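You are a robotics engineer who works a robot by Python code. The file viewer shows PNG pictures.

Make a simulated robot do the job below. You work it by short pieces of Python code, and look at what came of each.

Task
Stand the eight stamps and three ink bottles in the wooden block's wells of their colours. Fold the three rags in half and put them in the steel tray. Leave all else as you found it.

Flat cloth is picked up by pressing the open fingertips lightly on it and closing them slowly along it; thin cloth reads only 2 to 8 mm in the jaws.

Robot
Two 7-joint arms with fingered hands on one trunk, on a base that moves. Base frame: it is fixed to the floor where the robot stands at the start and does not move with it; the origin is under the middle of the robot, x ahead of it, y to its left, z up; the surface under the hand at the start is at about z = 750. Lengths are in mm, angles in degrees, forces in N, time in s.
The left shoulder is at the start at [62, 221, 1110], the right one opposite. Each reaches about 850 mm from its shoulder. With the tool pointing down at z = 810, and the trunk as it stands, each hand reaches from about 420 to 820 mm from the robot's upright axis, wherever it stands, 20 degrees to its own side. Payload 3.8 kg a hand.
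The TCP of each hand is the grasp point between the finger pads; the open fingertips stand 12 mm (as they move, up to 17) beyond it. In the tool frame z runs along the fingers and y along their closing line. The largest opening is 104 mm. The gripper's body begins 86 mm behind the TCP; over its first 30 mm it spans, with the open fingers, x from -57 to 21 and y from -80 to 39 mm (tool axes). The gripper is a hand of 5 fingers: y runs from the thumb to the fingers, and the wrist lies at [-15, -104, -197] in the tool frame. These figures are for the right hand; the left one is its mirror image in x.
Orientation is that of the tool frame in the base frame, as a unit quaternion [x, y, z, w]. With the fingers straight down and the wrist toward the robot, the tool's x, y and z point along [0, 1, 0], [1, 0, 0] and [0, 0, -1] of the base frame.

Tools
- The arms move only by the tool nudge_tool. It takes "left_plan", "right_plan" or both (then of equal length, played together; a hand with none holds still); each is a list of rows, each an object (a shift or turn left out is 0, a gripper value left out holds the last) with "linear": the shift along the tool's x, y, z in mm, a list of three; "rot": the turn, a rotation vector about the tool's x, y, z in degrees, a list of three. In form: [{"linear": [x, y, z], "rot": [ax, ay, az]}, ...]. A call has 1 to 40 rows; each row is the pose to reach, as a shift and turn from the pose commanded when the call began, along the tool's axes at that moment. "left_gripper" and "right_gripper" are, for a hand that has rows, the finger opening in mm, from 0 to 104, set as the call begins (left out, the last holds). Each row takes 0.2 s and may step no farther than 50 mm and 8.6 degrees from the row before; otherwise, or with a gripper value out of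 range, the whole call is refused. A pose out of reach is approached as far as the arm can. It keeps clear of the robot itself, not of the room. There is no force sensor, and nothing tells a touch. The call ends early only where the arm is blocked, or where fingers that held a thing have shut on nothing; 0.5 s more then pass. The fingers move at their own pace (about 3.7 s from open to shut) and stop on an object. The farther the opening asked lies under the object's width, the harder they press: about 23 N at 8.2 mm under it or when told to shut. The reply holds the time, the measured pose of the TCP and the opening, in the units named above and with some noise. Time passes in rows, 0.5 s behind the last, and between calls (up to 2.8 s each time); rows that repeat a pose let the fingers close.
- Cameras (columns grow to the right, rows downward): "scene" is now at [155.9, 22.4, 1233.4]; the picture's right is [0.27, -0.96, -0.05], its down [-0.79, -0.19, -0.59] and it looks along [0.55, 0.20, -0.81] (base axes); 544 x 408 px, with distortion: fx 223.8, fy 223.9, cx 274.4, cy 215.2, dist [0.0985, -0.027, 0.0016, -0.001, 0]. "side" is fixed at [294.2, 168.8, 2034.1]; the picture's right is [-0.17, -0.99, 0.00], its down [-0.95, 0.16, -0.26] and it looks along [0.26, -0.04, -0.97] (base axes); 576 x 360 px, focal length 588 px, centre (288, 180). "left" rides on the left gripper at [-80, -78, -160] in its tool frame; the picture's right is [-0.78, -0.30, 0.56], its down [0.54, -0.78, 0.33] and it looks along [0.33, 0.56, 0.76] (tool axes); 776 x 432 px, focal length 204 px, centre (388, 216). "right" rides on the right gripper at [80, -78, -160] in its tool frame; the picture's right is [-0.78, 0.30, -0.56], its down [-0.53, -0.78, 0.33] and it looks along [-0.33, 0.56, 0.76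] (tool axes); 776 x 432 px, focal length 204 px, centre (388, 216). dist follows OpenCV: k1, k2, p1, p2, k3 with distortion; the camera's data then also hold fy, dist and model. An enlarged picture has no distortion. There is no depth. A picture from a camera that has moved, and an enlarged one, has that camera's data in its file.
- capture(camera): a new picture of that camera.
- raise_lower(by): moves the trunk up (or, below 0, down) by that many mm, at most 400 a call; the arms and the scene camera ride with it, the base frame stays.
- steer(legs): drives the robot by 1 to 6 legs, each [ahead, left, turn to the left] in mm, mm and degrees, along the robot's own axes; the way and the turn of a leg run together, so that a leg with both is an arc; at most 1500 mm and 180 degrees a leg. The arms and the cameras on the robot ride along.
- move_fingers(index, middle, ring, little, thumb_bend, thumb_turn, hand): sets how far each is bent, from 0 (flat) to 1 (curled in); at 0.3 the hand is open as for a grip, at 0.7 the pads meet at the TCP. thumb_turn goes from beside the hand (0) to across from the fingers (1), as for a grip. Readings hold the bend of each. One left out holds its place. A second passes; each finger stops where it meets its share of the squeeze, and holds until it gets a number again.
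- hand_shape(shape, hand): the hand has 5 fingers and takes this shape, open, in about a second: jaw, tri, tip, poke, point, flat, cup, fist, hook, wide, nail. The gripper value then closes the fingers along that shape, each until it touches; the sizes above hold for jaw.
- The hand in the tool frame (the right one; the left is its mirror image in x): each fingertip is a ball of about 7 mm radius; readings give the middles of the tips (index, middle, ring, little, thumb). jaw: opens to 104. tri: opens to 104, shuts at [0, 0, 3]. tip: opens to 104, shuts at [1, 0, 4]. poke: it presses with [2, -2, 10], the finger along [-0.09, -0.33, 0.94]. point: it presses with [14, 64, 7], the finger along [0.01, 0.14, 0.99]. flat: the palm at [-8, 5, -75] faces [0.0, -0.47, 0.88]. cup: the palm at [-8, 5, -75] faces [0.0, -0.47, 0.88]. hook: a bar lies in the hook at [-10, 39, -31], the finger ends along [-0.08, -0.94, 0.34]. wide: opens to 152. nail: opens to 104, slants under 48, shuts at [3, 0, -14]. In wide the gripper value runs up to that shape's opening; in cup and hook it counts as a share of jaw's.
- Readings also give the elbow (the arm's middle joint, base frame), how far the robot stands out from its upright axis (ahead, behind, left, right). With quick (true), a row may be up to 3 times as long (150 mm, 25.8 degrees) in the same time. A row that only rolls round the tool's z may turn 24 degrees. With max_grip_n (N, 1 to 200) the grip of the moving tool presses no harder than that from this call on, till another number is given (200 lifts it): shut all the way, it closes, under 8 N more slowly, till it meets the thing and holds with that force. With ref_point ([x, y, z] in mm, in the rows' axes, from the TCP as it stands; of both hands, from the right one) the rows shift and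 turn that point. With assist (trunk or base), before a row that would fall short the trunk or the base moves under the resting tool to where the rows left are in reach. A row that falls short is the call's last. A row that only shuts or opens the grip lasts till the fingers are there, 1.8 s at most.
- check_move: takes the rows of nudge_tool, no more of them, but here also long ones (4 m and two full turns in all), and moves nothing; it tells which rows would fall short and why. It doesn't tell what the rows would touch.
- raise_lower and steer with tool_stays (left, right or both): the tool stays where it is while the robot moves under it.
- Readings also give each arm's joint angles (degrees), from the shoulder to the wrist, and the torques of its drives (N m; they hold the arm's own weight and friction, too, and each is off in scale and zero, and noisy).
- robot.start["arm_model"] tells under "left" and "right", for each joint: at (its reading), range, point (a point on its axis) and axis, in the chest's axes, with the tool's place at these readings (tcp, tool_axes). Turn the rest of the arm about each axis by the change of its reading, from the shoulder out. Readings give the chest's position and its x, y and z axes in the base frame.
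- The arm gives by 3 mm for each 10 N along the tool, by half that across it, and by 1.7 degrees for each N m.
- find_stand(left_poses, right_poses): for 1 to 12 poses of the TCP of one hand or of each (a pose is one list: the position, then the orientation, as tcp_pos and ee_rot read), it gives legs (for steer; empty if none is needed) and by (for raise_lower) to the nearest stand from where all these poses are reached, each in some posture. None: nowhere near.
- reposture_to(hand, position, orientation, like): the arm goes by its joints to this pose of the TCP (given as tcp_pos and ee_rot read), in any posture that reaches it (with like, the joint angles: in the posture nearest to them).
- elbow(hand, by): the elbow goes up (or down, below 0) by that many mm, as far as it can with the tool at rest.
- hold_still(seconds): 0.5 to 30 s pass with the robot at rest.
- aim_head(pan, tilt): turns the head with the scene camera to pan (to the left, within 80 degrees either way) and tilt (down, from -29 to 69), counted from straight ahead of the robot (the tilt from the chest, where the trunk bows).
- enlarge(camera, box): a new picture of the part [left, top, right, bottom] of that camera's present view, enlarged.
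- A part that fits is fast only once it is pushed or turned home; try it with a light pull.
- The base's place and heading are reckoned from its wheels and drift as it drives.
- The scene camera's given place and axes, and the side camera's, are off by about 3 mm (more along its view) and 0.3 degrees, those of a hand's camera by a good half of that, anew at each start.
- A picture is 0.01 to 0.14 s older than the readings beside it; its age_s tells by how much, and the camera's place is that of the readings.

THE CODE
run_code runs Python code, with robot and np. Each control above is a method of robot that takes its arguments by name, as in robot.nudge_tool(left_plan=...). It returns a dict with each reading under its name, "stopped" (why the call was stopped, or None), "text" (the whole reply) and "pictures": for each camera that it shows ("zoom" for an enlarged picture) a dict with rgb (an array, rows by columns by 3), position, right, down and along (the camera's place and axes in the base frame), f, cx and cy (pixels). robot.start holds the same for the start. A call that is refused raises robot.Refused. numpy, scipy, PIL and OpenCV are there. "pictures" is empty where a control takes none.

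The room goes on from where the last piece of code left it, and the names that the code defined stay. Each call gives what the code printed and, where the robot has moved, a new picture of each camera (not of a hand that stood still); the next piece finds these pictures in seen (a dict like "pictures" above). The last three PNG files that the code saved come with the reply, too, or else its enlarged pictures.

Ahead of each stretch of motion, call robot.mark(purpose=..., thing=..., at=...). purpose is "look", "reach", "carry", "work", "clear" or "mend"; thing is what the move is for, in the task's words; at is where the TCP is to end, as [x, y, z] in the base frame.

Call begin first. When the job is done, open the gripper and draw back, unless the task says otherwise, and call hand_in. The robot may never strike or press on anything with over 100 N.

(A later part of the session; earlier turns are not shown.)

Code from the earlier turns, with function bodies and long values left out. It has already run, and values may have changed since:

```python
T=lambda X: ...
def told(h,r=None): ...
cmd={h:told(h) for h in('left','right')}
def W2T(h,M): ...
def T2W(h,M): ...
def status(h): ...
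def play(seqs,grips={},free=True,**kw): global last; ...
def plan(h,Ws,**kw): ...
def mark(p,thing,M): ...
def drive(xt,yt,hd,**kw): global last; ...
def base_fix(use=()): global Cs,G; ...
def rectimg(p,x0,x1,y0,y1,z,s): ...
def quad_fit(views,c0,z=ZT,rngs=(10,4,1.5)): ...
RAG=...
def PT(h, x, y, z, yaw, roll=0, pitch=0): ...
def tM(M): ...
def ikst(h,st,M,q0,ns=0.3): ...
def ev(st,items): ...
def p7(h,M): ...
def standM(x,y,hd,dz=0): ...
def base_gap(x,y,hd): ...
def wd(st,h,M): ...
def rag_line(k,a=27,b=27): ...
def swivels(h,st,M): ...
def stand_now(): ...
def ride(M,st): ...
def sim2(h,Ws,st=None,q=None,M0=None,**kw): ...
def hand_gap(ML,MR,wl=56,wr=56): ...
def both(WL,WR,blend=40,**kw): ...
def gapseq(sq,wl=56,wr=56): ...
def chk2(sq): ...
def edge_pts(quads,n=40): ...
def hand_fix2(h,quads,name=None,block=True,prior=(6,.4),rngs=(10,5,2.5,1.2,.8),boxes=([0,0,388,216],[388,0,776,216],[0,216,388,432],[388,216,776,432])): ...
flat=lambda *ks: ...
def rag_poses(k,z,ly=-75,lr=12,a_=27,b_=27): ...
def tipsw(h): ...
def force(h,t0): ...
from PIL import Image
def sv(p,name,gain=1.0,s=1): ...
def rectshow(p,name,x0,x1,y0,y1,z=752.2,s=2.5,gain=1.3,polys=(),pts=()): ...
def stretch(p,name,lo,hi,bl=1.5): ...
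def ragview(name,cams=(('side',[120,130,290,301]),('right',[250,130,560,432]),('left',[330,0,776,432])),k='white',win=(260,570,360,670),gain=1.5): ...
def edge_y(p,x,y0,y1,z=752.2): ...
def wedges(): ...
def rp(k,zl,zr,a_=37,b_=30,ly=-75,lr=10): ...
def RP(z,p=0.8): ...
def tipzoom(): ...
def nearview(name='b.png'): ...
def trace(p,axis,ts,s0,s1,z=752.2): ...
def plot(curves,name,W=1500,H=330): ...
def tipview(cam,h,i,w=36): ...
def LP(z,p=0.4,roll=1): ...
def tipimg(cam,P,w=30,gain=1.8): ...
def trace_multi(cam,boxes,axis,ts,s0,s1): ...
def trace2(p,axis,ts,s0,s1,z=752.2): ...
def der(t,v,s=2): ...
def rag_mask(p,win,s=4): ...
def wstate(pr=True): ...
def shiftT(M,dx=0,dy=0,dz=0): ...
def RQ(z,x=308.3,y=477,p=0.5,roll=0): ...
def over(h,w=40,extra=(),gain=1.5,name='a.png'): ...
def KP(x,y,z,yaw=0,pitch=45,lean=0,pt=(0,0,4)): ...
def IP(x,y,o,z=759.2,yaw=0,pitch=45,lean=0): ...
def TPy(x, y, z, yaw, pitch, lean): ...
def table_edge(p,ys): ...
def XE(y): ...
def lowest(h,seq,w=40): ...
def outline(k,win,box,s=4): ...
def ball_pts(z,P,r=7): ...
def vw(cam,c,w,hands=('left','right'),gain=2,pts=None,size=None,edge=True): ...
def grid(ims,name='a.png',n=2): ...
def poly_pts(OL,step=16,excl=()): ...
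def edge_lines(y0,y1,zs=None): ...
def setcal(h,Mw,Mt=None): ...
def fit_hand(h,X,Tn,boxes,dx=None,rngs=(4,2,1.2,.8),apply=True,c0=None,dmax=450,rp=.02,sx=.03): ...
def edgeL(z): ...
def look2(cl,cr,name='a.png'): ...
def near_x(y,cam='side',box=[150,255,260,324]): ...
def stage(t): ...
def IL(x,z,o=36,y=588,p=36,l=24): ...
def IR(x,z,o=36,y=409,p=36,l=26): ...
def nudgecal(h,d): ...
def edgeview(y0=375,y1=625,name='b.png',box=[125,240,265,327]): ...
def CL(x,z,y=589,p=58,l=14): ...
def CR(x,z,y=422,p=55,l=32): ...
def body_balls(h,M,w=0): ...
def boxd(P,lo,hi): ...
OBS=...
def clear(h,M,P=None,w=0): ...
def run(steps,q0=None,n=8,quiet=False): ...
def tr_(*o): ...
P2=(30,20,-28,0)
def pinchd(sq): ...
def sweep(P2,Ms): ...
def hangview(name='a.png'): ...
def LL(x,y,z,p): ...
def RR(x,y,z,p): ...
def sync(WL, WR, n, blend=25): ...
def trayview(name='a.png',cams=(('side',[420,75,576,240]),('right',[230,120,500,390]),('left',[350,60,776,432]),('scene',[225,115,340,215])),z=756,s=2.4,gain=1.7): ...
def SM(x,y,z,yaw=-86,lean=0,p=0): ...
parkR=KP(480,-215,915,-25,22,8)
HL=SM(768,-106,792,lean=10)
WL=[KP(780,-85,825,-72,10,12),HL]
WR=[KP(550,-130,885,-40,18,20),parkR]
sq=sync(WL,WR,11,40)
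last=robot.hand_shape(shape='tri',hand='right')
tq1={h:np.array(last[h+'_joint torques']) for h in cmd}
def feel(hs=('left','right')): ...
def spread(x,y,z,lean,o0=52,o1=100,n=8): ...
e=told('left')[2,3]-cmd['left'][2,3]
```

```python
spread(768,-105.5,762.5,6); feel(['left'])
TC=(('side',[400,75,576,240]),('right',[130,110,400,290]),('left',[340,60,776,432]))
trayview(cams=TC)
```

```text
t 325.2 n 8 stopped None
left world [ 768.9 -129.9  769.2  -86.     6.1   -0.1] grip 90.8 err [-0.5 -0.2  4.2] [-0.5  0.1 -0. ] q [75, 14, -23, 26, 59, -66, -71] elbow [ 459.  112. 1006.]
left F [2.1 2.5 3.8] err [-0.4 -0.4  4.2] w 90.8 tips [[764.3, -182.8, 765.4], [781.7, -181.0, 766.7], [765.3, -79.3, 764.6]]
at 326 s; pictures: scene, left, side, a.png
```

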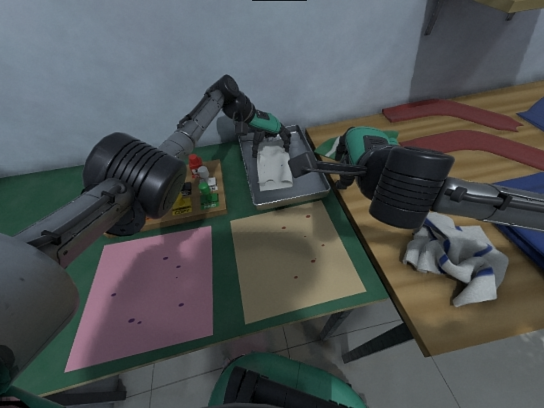

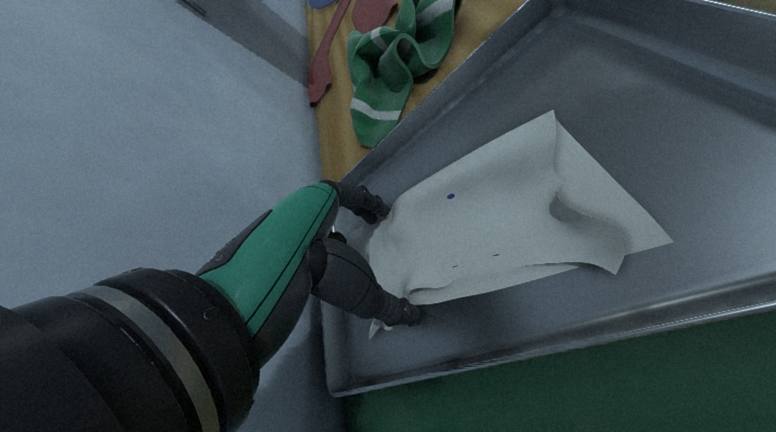

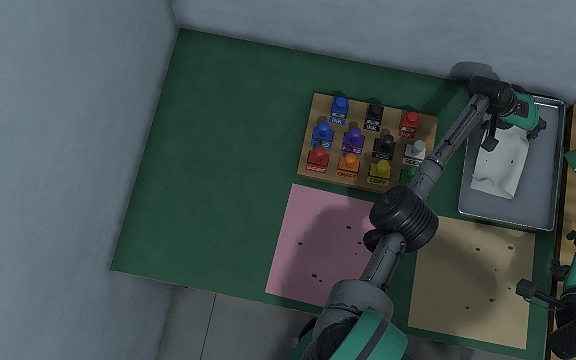

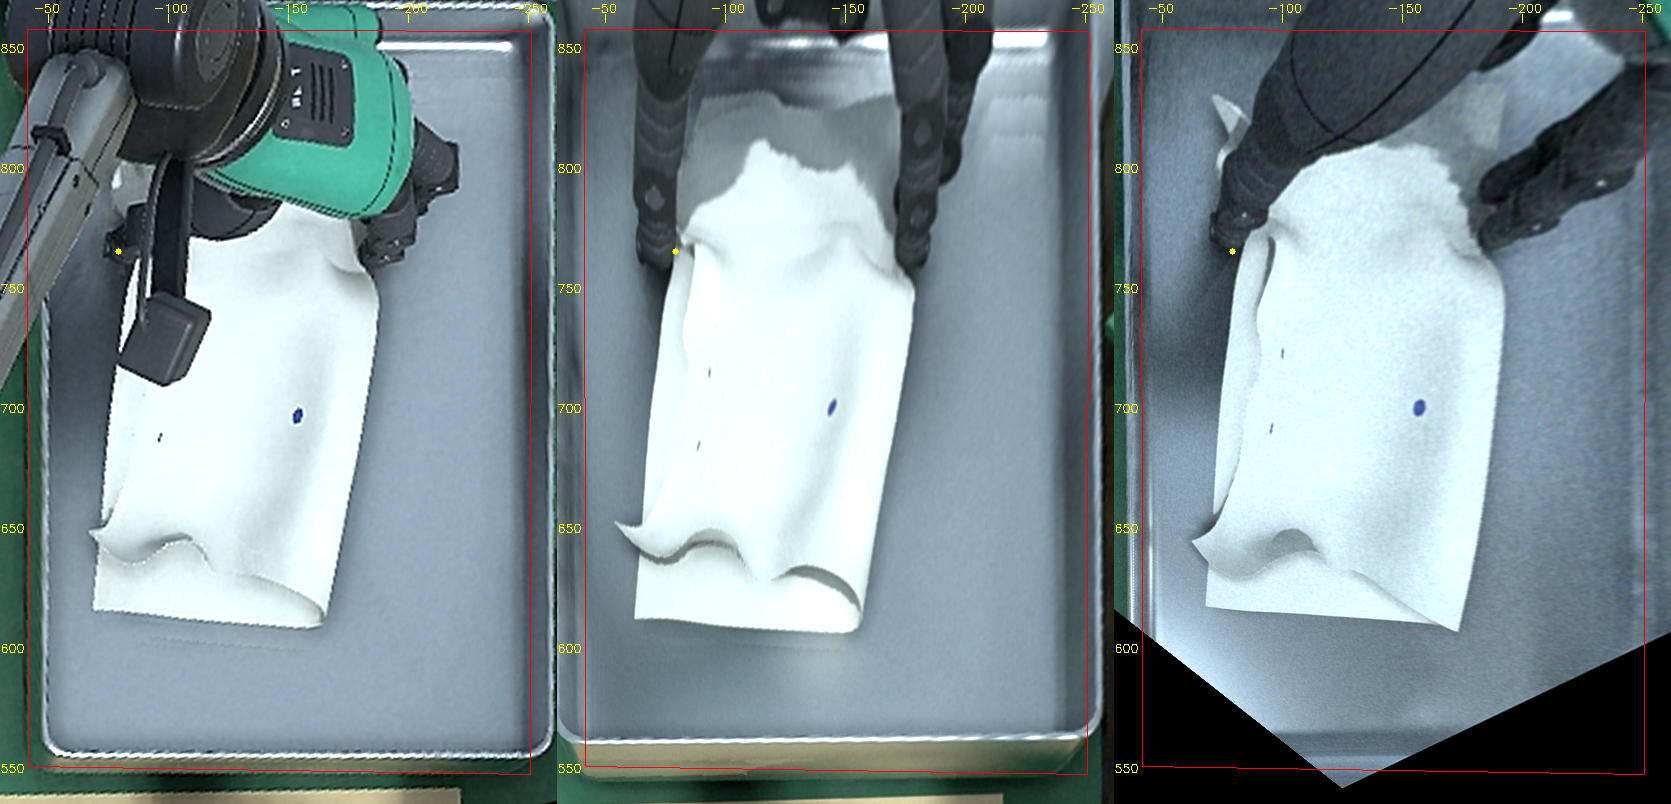

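```python
import inspect
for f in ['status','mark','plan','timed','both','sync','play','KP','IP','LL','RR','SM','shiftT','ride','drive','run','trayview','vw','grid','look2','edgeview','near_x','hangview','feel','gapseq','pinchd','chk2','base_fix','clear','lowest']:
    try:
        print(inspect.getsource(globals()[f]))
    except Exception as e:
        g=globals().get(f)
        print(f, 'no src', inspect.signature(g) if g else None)
status()
```

```text
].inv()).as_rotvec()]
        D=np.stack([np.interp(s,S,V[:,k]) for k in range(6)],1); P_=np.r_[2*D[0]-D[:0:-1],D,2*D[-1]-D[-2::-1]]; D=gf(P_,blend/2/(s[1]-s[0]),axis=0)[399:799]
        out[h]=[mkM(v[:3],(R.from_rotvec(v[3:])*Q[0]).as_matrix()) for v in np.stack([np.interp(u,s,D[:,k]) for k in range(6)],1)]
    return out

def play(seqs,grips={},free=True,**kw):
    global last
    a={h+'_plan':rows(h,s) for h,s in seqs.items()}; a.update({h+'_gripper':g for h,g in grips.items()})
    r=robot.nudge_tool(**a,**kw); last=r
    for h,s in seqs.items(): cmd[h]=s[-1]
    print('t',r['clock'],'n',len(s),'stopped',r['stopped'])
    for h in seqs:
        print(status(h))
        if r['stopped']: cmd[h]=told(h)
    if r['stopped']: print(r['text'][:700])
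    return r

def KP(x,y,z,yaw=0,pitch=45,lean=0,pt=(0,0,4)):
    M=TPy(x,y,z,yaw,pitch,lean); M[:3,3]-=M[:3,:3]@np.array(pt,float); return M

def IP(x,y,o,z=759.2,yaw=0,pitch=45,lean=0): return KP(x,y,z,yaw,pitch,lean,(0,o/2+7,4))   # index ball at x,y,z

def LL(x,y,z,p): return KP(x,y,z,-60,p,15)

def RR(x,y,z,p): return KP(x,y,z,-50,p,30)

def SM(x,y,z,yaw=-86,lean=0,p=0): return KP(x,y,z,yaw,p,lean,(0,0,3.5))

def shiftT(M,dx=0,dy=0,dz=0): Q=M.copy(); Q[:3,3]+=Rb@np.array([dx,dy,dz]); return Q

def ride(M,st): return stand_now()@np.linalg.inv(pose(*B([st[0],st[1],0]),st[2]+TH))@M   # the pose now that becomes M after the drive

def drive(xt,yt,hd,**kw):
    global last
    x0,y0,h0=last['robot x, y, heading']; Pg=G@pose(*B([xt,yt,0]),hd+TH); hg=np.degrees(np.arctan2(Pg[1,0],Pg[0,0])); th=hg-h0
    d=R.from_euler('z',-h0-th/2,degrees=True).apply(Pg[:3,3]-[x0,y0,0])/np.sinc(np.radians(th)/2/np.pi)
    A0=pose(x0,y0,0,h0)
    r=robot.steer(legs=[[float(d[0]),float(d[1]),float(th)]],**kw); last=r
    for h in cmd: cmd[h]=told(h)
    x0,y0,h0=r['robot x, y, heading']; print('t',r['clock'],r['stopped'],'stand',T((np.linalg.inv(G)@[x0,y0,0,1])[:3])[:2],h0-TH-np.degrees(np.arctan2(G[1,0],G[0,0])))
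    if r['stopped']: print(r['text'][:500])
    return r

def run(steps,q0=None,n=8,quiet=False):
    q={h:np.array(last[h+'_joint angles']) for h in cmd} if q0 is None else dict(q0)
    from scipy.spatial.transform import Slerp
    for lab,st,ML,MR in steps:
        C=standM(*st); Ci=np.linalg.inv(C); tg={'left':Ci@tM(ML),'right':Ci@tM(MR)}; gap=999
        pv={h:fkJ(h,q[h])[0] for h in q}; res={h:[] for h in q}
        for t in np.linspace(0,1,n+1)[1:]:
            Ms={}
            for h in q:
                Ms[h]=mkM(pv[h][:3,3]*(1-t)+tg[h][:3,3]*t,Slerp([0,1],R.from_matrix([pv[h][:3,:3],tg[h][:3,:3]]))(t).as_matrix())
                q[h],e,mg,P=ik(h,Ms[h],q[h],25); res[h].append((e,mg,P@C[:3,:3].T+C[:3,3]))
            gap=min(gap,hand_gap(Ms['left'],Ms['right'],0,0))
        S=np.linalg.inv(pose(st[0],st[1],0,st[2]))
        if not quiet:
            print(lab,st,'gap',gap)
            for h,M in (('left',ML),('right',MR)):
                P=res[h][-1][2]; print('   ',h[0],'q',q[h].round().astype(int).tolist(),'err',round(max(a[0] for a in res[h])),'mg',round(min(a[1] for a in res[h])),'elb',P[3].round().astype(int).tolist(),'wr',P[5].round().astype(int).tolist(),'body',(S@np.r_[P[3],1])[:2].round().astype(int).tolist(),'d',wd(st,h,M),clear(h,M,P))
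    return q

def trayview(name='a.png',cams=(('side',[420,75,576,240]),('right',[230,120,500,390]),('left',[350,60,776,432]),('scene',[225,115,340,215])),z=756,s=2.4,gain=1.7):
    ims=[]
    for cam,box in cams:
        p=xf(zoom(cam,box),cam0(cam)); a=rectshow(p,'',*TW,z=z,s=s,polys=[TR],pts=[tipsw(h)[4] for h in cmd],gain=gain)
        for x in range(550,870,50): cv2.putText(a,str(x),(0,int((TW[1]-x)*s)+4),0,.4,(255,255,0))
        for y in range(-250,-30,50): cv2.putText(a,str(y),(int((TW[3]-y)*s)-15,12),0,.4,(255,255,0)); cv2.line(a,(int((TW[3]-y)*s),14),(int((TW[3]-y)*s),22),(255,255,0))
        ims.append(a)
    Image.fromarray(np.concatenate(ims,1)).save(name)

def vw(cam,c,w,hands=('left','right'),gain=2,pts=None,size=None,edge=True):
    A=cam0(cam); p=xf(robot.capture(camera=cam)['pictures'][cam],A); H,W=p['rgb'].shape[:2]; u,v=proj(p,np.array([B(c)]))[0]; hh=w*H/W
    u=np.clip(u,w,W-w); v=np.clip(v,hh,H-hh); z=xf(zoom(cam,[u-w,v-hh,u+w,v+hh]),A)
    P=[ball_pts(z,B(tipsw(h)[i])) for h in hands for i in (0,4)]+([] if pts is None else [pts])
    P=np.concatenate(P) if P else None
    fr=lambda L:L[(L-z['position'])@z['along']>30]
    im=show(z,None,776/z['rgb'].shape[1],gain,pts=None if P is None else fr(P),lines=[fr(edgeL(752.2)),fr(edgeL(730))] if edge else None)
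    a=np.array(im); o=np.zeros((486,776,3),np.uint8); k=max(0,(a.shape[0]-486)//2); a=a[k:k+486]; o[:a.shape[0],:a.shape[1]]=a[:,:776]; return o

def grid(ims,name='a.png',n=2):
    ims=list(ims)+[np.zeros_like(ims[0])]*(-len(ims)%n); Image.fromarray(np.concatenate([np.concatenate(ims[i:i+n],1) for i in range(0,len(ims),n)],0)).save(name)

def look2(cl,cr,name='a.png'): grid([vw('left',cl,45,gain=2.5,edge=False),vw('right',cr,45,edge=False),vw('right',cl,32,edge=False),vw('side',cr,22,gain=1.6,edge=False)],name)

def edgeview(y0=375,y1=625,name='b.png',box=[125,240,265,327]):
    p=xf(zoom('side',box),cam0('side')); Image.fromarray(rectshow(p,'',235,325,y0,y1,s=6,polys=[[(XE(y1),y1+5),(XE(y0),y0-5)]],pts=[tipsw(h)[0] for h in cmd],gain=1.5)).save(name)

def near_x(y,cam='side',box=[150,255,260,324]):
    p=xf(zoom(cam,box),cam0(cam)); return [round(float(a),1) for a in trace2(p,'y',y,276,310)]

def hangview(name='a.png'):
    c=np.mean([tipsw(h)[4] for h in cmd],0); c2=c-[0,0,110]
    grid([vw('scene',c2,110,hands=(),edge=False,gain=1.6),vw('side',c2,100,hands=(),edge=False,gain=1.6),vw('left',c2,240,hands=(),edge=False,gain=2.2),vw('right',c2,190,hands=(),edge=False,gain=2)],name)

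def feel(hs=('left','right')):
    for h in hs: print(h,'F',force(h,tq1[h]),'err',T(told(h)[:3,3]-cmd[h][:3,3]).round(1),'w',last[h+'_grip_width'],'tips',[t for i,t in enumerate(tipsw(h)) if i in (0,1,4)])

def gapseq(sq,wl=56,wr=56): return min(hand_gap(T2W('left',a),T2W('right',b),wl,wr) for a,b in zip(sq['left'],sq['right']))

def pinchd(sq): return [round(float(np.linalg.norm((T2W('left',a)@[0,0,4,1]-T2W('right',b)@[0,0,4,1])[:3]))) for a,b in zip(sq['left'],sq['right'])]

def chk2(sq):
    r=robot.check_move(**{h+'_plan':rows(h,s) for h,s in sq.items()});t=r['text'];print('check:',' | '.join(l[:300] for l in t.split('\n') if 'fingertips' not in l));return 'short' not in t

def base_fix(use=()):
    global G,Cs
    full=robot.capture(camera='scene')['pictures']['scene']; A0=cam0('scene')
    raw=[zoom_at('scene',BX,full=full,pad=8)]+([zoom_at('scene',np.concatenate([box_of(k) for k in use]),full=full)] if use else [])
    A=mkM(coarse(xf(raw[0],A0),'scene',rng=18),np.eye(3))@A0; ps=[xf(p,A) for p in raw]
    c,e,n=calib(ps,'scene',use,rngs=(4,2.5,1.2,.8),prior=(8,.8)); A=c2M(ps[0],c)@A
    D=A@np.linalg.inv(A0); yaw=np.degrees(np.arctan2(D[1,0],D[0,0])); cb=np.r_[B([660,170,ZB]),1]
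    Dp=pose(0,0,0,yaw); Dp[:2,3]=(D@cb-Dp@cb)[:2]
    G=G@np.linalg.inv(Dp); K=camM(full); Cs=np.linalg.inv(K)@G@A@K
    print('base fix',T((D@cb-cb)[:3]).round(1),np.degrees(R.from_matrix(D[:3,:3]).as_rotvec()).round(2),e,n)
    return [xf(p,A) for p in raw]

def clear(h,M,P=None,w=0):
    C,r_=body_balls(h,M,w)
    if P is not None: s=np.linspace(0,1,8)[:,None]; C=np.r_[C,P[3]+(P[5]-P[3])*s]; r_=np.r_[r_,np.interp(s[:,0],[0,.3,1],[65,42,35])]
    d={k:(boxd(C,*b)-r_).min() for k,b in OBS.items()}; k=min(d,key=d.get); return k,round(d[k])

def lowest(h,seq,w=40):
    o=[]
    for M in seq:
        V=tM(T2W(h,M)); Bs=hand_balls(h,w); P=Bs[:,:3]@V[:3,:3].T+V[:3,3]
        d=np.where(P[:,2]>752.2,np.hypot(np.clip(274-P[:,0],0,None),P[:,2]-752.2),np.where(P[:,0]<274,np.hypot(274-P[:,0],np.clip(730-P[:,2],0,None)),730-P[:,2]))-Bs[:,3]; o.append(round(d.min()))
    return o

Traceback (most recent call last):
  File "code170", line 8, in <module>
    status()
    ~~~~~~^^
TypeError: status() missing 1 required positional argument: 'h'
at 326 s; pictures: none, as the robot has not moved
```

```python
for h in cmd: print(status(h))
print(last['robot x, y, heading'])
```

```text
left world [ 768.9 -129.9  769.2  -86.     6.1   -0.1] grip 90.8 err [-0.5 -0.2  4.2] [-0.5  0.1 -0. ] q [75, 14, -23, 26, 59, -66, -71] elbow [ 459.  112. 1006.]
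right world [ 477.9 -214.4  919.3  -24.8   23.3   -1.8] grip 40.5 err [-0.3  0.6  0.7] [-0.2  0.   0.2] q [85, 38, -86, 128, 19, -82, 90] elbow [ 125. -455. 1043.]
[40.1, 5.3, -49.3]
at 326 s; pictures: none, as the robot has not moved
```

```python
trayview('a.png',cams=TC)
r=robot.capture(camera='side'); Image.fromarray(r['pictures']['side']['rgb']).resize((1152,720)).save('b.png')
r=robot.capture(camera='scene'); Image.fromarray(r['pictures']['scene']['rgb']).resize((1088,816)).save('c.png')
```

```text
at 330 s; pictures: a.png, b.png, c.png
```

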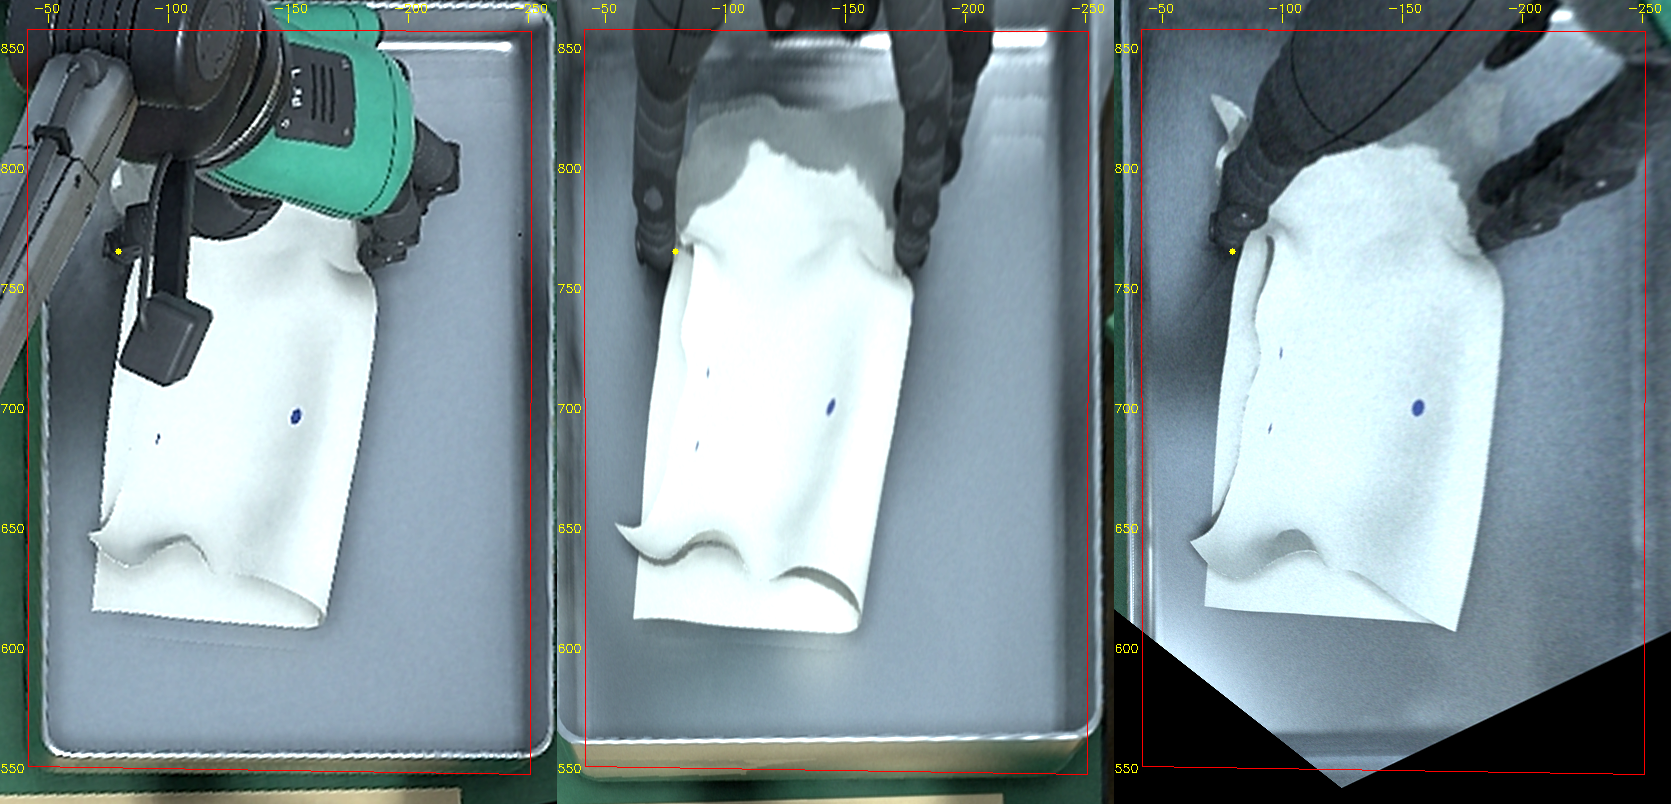

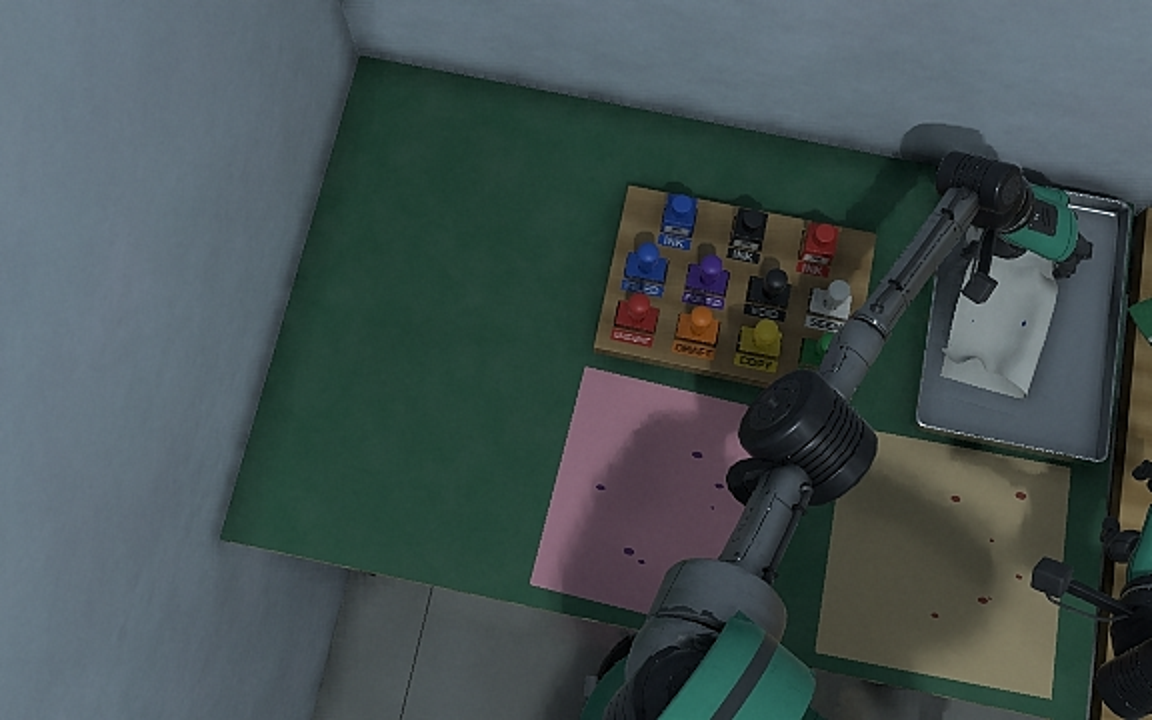

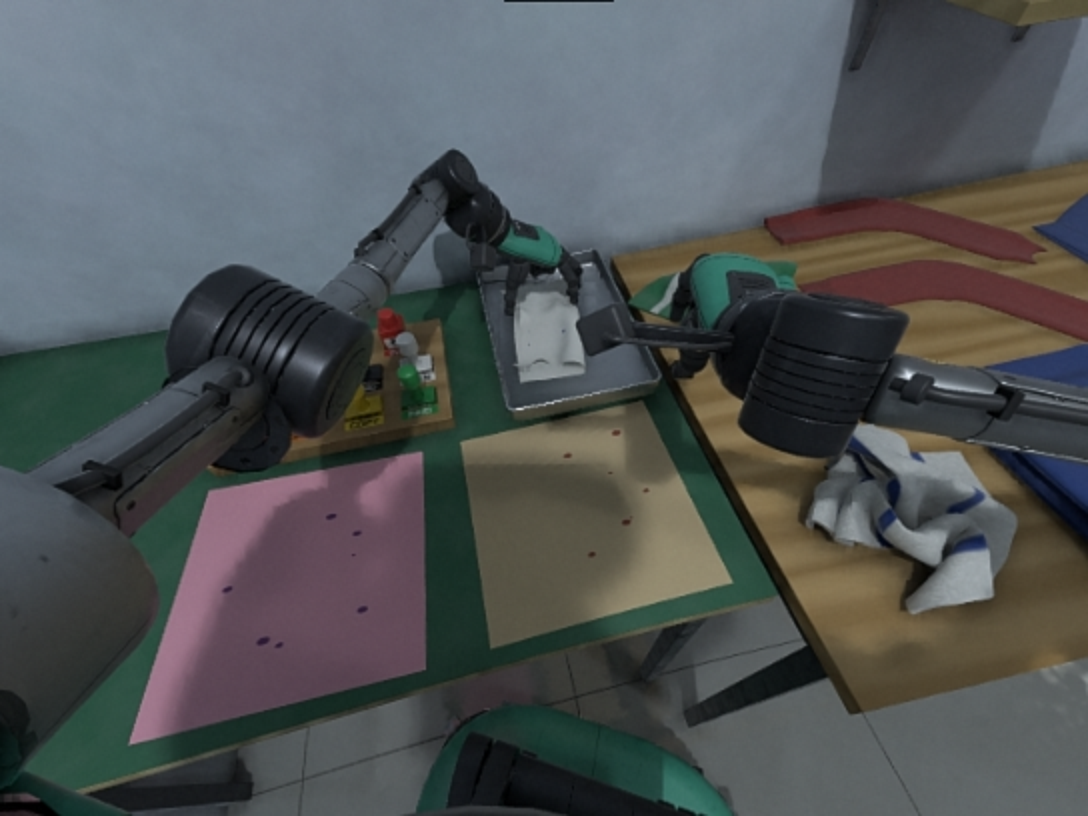

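```python
print(RAG)
W0=T2W('left',cmd['left'])
W1=shiftT(W0,0,0,45); W2=KP(745,-75,905,-75,15,8)
print(clear('left',W1,w=95),clear('left',W2,w=95),hand_gap(W2,T2W('right',cmd['right']),95,40))
sq={'left':plan('left',[W1,W2],blend=30)}
print(len(sq['left'])); chk2(sq)
mark('clear','white rag',sq['left'][-1])
play(sq)
trayview('a.png',cams=TC)
```

```text
{'white': array([[537.73, 638.15],
       [546.11, 388.6 ],
       [296.17, 379.58],
       [288.04, 629.9 ]]), 'pink': array([[546.47, 324.54],
       [536.85,  75.05],
       [287.04,  83.94],
       [296.06, 334.03]]), 'tan': array([[ 539.29,   26.91],
       [ 542.82, -221.82],
       [ 293.03, -227.78],
       [ 289.25,   22.74]])}
('rimL', 30) ('wallF', 62) 213
7
check: every row is in reach
t 334.5 n 7 stopped None
left world [743.5 -73.  909.8 -75.1  11.5 -12.2] grip 97.2 err [-0.2  1.3  0.9] [ 0.1  0.  -0.1] q [53, 31, -10, 80, 62, -73, -42] elbow [432. 224. 940.]
at 334 s; pictures: scene, left, side, a.png
```

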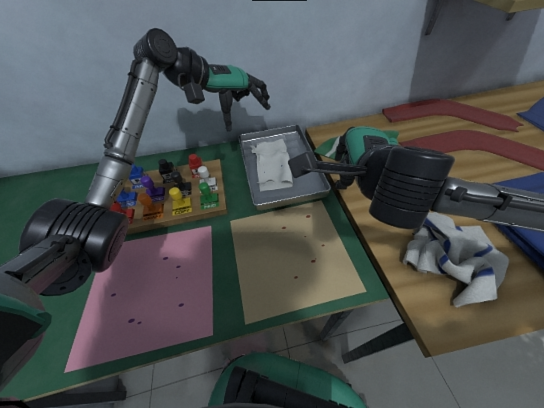

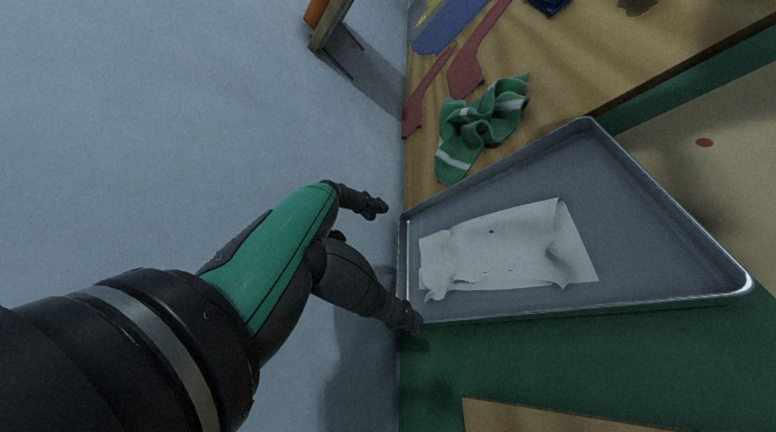

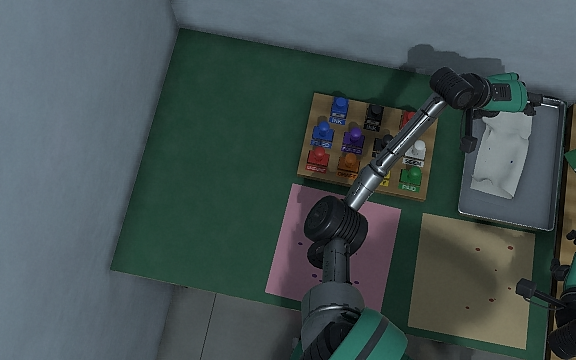

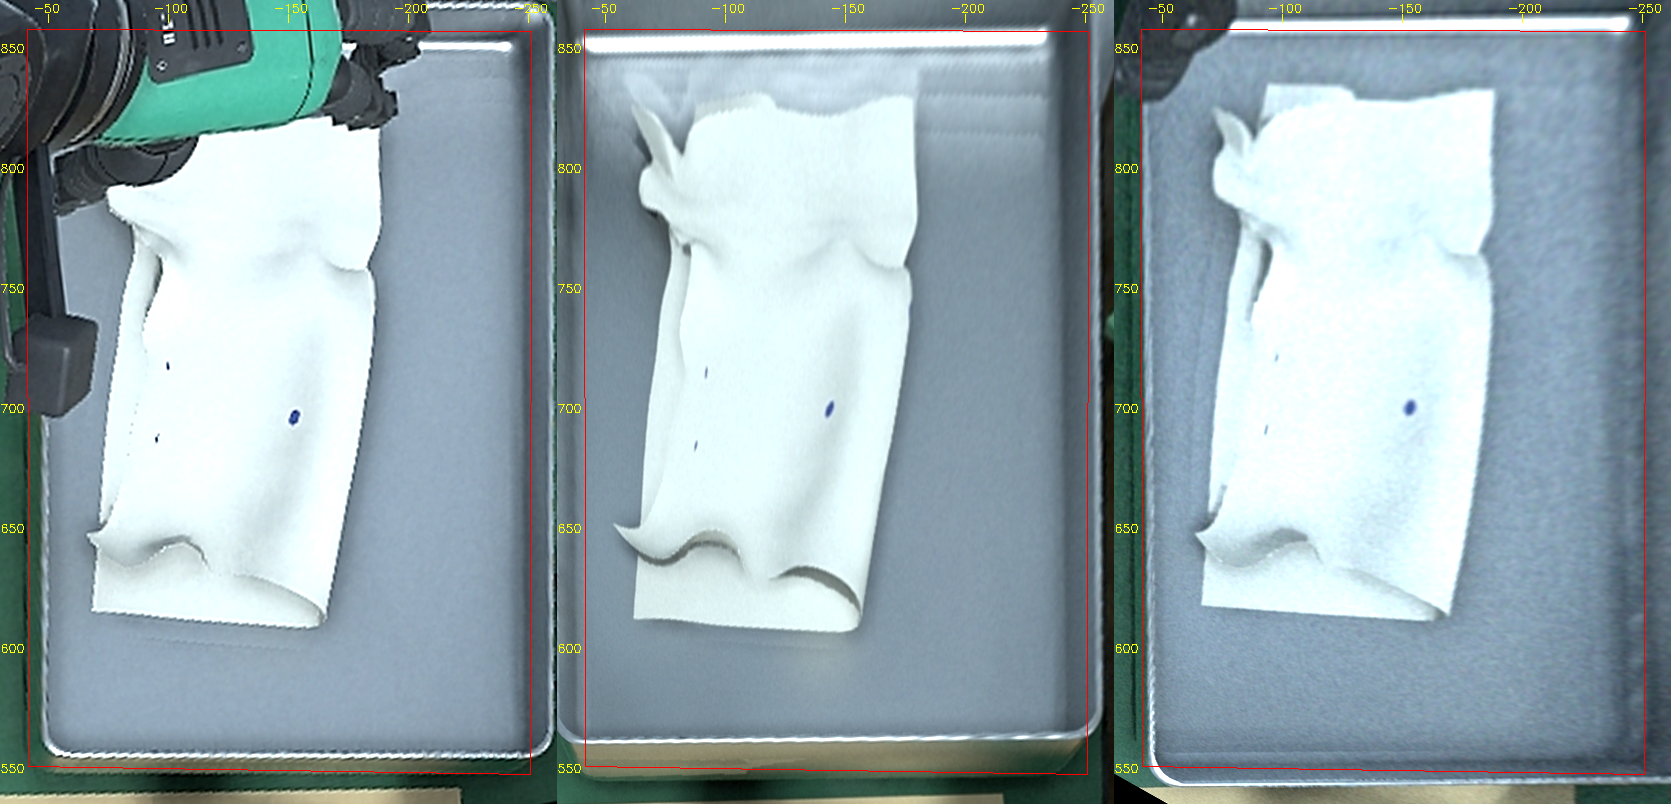

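```python
print(OBS)
print(np.round(last['left_fingertips'],1),np.round(last['right_fingertips'],1))
for ln in (0,4,8,12):
    print(ln,[hand_gap(KP(268.5,318,754.3,0,p,-ln),KP(268.5,99,754.3,0,p,ln),0,0) for p in (36,50)])
```

```text
{'stamps': ([575, 45, 752], [752, 305, 833]), 'block': ([564, 29.5, 752], [763, 318.6, 774]), 'rimL': ([549, -46, 752], [858, -41, 779]), 'rimR': ([549, -251, 752], [858, -246, 779]), 'rimN': ([549, -251, 752], [554, -41, 779]), 'rimF': ([853, -251, 752], [858, -41, 779]), 'wallF': ([868, -900, 0], [900, 900, 2000]), 'wallL': ([-900, 674, 0], [900, 700, 2000])}
[[ -9.1  55.3   3.7]
 [  7.8  57.1   3.4]
 [ 25.4  -7.9 -55.1]
 [ 36.8  -8.  -60.9]
 [  0.3 -58.5   2.4]] [[  7.8  26.8   3.4]
 [ -9.4  27.    4.4]
 [-25.5  -7.2 -55. ]
 [-36.5  -7.5 -62.2]
 [  0.2 -27.2   2.5]]
0 [-1, -1]
4 [24, 24]
8 [49, 49]
12 [75, 75]
at 334 s; pictures: none, as the robot has not moved
```

```python
def FP(x,y,o,z=759.2,yaw=0,pitch=36,lean=0): return IP(x,y,o,z,yaw,pitch,lean)   # middle between index and middle finger balls
yL,yR=317.5,99.5
for st in [(-200,110,10),(-220,150,5),(-210,190,0),(-230,170,0)]:
    print('=====',st,base_gap(*st),round(np.hypot(st[0]+560,st[1]-470)))
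    s4=(*st,0)
    run([('hover',s4,FP(320,yL,58,790,-2,36,0),FP(312,yR,58,790,0,36,7)),
         ('draw',s4,FP(277,yL,58,757,-2,36,0),FP(277,yR,58,757,0,36,7)),
         ('pinch',s4,KP(268,yL,754,-2,50,0),KP(268,yR,754,0,50,7)),
         ('up',s4,KP(420,yL,1010,-2,45,0),KP(420,yR,1010,0,45,7))])
```

```text
===== (-200, 110, 10) (252, 292) 509
hover (-200, 110, 10, 0) gap 28
    l q [-8, 2, -9, 122, 5, -30, -6] err 0 mg 22 elb [-237, 336, 823] wr [89, 341, 870] body [3, 229] d 355 ('block', 257)
    r q [67, 45, -106, 125, -27, -90, 112] err 0 mg 13 elb [116, -249, 977] wr [82, 60, 868] body [249, -408] d 339 ('block', 264)
draw (-200, 110, 10, 0) gap 27
    l q [-17, 5, -9, 123, 6, -22, -6] err 0 mg 21 elb [-283, 339, 838] wr [46, 341, 837] body [-42, 240] d 350 ('wallL', 270)
    r q [62, 43, -110, 123, -33, -93, 115] err 0 mg 19 elb [108, -240, 956] wr [47, 60, 835] body [243, -398] d 348 ('block', 296)
pinch (-200, 110, 10, 0) gap 27
    l q [-16, 7, -10, 117, 7, -2, -6] err 0 mg 22 elb [-280, 350, 837] wr [47, 340, 803] body [-37, 250] d 378 ('wallL', 259)
    r q [62, 40, -113, 117, -47, -98, 118] err 0 mg 17 elb [111, -228, 949] wr [49, 60, 801] body [247, -387] d 376 ('block', 283)
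up (-200, 110, 10, 0) gap 26
    l q [32, -6, -8, 116, 2, -57, -4] err 0 mg 17 elb [-34, 329, 852] wr [205, 340, 1078] body [201, 187] d 380 ('stamps', 228)
    r q [92, 50, -87, 125, 1, -79, 93] err 0 mg 15 elb [143, -263, 1079] wr [206, 60, 1076] body [273, -427] d 343 ('stamps', 227)
===== (-220, 150, 5) (299, 321) 467
hover (-220, 150, 5, 0) gap 28
    l q [-8, -2, -9, 121, -5, -30, 0] err 0 mg 21 elb [-237, 356, 824] wr [89, 341, 870] body [1, 206] d 357 ('wallL', 253)
    r q [67, 48, -104, 123, -27, -79, 111] err 0 mg 14 elb [59, -247, 985] wr [82, 60, 868] body [243, -419] d 349 ('block', 264)
draw (-220, 150, 5, 0) gap 27
    l q [-17, -1, -9, 122, -6, -22, 1] err 0 mg 21 elb [-283, 356, 838] wr [46, 341, 837] body [-45, 211] d 352 ('wallL', 253)
    r q [63, 47, -108, 122, -34, -83, 114] err 0 mg 21 elb [50, -242, 967] wr [47, 60, 835] body [235, -414] d 353 ('block', 296)
pinch (-220, 150, 5, 0) gap 27
    l q [-17, -2, -9, 116, -6, -2, 1] err 0 mg 21 elb [-280, 355, 837] wr [47, 340, 803] body [-42, 209] d 380 ('wallL', 254)
    r q [61, 44, -110, 116, -49, -88, 119] err 0 mg 22 elb [53, -230, 956] wr [49, 60, 801] body [238, -403] d 381 ('block', 283)
up (-220, 150, 5, 0) gap 26
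    l q [33, -7, -8, 116, -4, -56, 0] err 0 mg 16 elb [-35, 349, 853] wr [205, 340, 1078] body [202, 182] d 381 ('stamps', 228)
    r q [92, 50, -87, 120, 2, -69, 92] err 0 mg 18 elb [92, -249, 1080] wr [206, 60, 1076] body [276, -424] d 365 ('stamps', 227)
===== (-210, 190, 0) (324, 322) 448
hover (-210, 190, 0, 0) gap 28
    l q [-14, -6, -10, 125, -16, -29, 6] err 0 mg 17 elb [-237, 374, 834] wr [89, 341, 870] body [-27, 184] d 342 ('wallL', 235)
    r q [67, 51, -104, 124, -30, -73, 111] err 0 mg 13 elb [24, -240, 990] wr [82, 60, 868] body [234, -430] d 344 ('block', 264)
draw (-210, 190, 0, 0) gap 27
    l q [-23, -7, -10, 125, -18, -19, 7] err 0 mg 16 elb [-282, 371, 854] wr [46, 341, 837] body [-72, 181] d 340 ('wallL', 238)
    r q [62, 50, -108, 123, -37, -76, 114] err 0 mg 20 elb [14, -237, 973] wr [47, 60, 835] body [224, -427] d 348 ('block', 296)
pinch (-210, 190, 0, 0) gap 27
    l q [-23, -10, -8, 119, -20, 1, 7] err 0 mg 13 elb [-278, 357, 854] wr [47, 340, 803] body [-68, 167] d 368 ('wallL', 252)
    r q [60, 47, -109, 117, -53, -81, 119] err 0 mg 21 elb [17, -226, 961] wr [49, 60, 801] body [227, -416] d 375 ('block', 283)
up (-210, 190, 0, 0) gap 26
    l q [29, -9, -9, 121, -11, -58, 2] err 0 mg 14 elb [-27, 363, 845] wr [205, 340, 1078] body [183, 173] d 357 ('stamps', 228)
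    r q [92, 50, -87, 120, 2, -64, 91] err 0 mg 18 elb [64, -237, 1081] wr [206, 60, 1076] body [274, -427] d 364 ('stamps', 227)
===== (-230, 170, 0) (324, 342) 446
hover (-230, 170, 0, 0) gap 28
    l q [-10, -4, -7, 122, -10, -30, 4] err 0 mg 19 elb [-237, 366, 827] wr [89, 341, 870] body [-7, 196] d 352 ('wallL', 243)
    r q [68, 46, -103, 120, -27, -73, 110] err 0 mg 15 elb [21, -242, 985] wr [82, 60, 868] body [251, -412] d 363 ('block', 264)
draw (-230, 170, 0, 0) gap 27
    l q [-19, -4, -7, 123, -12, -21, 4] err 0 mg 19 elb [-283, 365, 843] wr [46, 341, 837] body [-53, 195] d 348 ('wallL', 244)
    r q [63, 45, -106, 120, -34, -76, 113] err 0 mg 24 elb [11, -239, 967] wr [47, 60, 835] body [241, -409] d 365 ('block', 296)
pinch (-230, 170, 0, 0) gap 27
    l q [-19, -6, -6, 117, -13, -1, 5] err 0 mg 17 elb [-279, 356, 842] wr [47, 340, 803] body [-49, 186] d 376 ('wallL', 253)
    r q [62, 43, -108, 113, -49, -81, 119] err 0 mg 25 elb [13, -228, 956] wr [49, 60, 801] body [243, -398] d 391 ('block', 283)
up (-230, 170, 0, 0) gap 26
    l q [32, -6, -6, 118, -7, -57, 2] err 0 mg 17 elb [-32, 360, 850] wr [205, 340, 1078] body [198, 190] d 374 ('stamps', 228)
    r q [92, 45, -87, 114, 2, -64, 91] err 0 mg 22 elb [62, -236, 1079] wr [206, 60, 1076] body [292, -406] d 388 ('stamps', 227)
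at 334 s; pictures: none, as the robot has not moved
```

```python
P3=(-215,115,7)
sweep(P3,[T2W(h,told(h)) for h in cmd])
HL=FP(320,yL,58,785,-2,36,0); HR=FP(312,yR,58,785,0,36,7)
mark('reach','pink rag',W2T('left',HL))
drive(*P3)
ps=base_fix()
for h in cmd: print(status(h))
```

```text
[[744, -73], [713, 26], [672, 122], [622, 212], [562, 298], [495, 376], [419, 448]]
[[479, -215], [464, -142], [441, -71], [412, -2], [375, 63], [333, 124], [284, 180]]
t 337.2 None stand [-209.17  113.84] 7.4618746477354
base fix [ 5.5  2.8 -2.1] [ 0.03 -0.34 -0.09] 0.13 [61]
left world [423.4 453.8 908.6 -39.8  16.4  -3.2] grip 97.2 err [0. 0. 0.] [0. 0. 0.] q [53, 31, -10, 80, 62, -73, -42] elbow [ -4. 510. 940.]
right world [292.7 183.  918.6  10.5  20.   11.7] grip 40.5 err [0. 0. 0.] [0. 0. 0.] q [85, 38, -86, 128, 19, -82, 90] elbow [ 139. -221. 1043.]
at 337 s; pictures: scene, right, left, side, 1295_zoom.png
```

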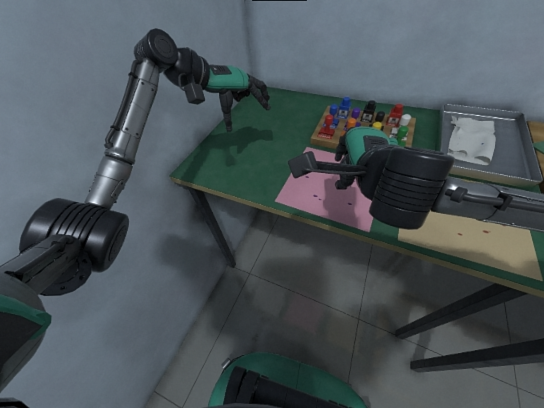

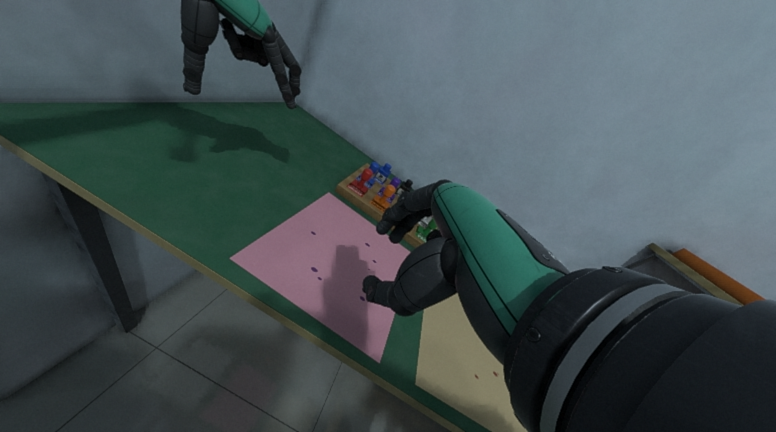

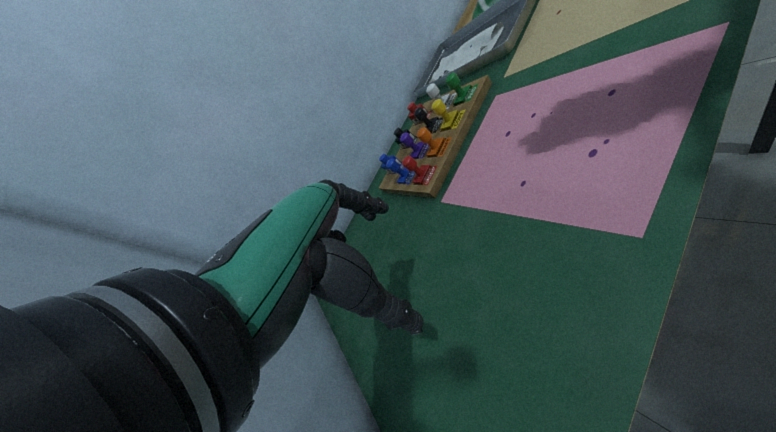

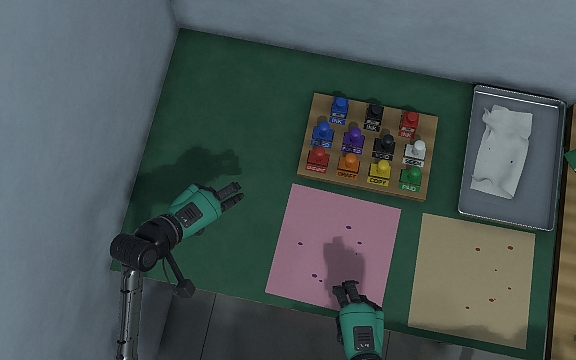

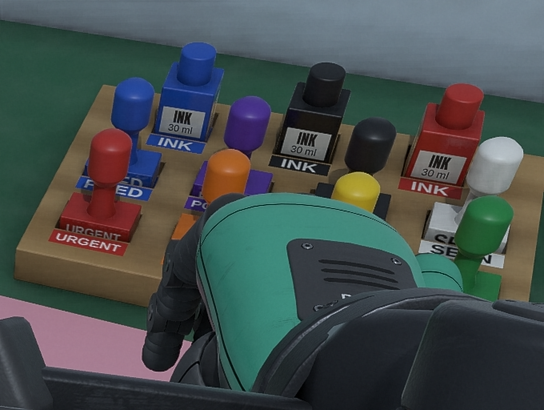

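```python
for h in cmd: hand_fix2(h,flat('pink','tan'),block=True)
HL=FP(316,yL,58,778,-2,36,0); HR=FP(309,yR,58,778,0,36,6)
WL=[shiftT(HL,-6,0,55),HL]; WR=[shiftT(HR,-6,0,55),HR]
sq=both(WL,WR,blend=35); print(len(sq['left']),gapseq(sq,58,58),lowest('left',sq['left'],70),lowest('right',sq['right'],58)); chk2(sq)
```

```text
left visual [423.1 450.3 901.6 -40.1  16.3  -3.5] change [-0.3 -3.4 -7. ] rot [-0.14  0.23 -0.35] res 0.09 333 off [6.2 7.4 7.5]
right visual [291.3 181.4 919.   10.3  19.8  11.9] change [-1.4 -1.7  0.4] rot [ 0.25  0.16 -0.07] res 0.01 222 off [ 0.1  2.9 -5.4]
9 24 [123, 111, 93, 74, 56, 39, 20, 16, 15] [138, 124, 102, 79, 58, 36, 20, 18, 17]
check: every row is in reach
at 337 s; pictures: scene, side, 1303_zoom.png, 1304_zoom.png, 1305_zoom.png
```

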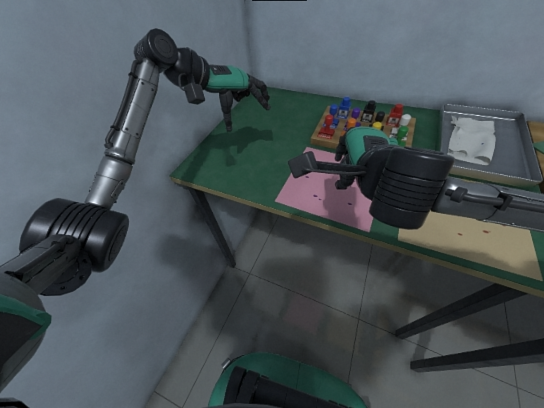

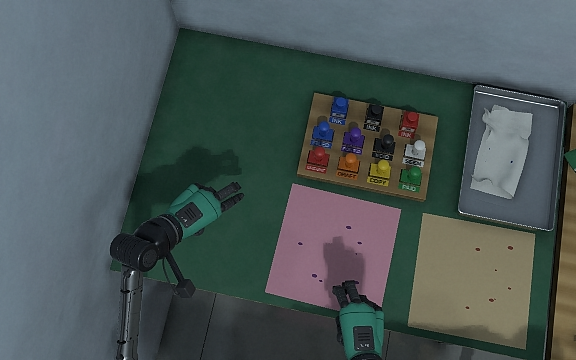

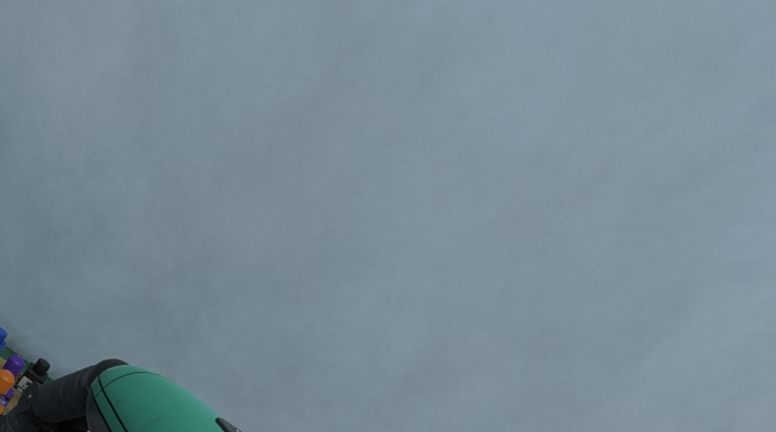

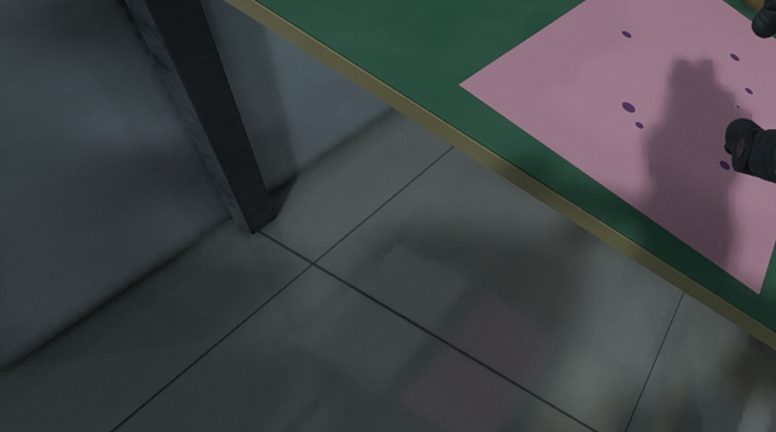

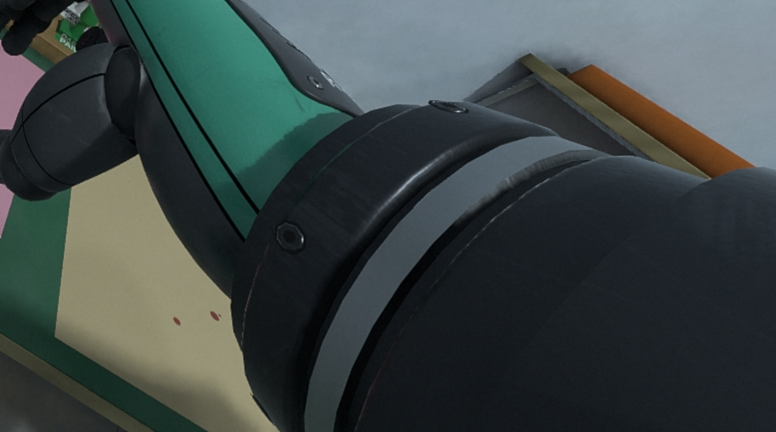

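```python
mark('reach','pink rag',sq['left'][-1])
play(sq,{'left':58,'right':58})
import io,contextlib
for h in cmd: hand_fix2(h,flat('pink','tan') if h=='left' else flat('pink'),block=True,rngs=(6,3,2,1.2,.8))
tq1={h:np.array(last[h+'_joint torques']) for h in cmd}
feel()
grid([vw('left',[305,318,755],60,gain=2.5),vw('right',[300,99,755],60),vw('right',[300,318,755],45),vw('left',[300,99,755],45,gain=2.5)],'a.png')
edgeview(70,350,'b.png',box=[250,255,400,345])
```

```text
t 339.4 n 9 stopped None
left world [284.3 317.7 761.3  -2.3  36.   -0.9] grip 57.1 err [-0.6 -0.7  1.2] [ 0.3 -0.2 -0.1] q [-6, 13, -12, 122, -8, -30, 17] elbow [-240.  395.  826.]
right world [277.2  99.2 760.7  -0.1  35.8   6. ] grip 56.4 err [-0.3  0.3  0.7] [ 0.1 -0.  -0. ] q [67, 42, -107, 121, -27, -87, 113] elbow [  94. -245.  970.]
left visual [281.7 319.6 768.8  -1.6  36.   -0.5] change [-2.5  1.9  7.6] rot [0.03 0.07 0.73] res 0.06 299 off [ 7.9  4.8 -0. ]
right visual [276.9  98.8 761.1   0.   35.8   6.2] change [-0.3 -0.4  0.3] rot [ 0.01 -0.11  0.16] res 0.04 232 off [ 0.6  3.2 -5.8]
left F [0. 0. 0.] err [ 0.  -0.1  0.3] w 57.1 tips [[313.0, 311.3, 786.9], [312.7, 327.8, 786.6], [254.3, 319.7, 745.1]]
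right F [0. 0. 0.] err [0.2 0.  0.2] w 56.4 tips [[307.5, 107.4, 779.4], [309.0, 89.8, 778.7], [249.5, 99.6, 737.2]]
at 339 s; pictures: scene, right, left, side, a.png, b.png
```

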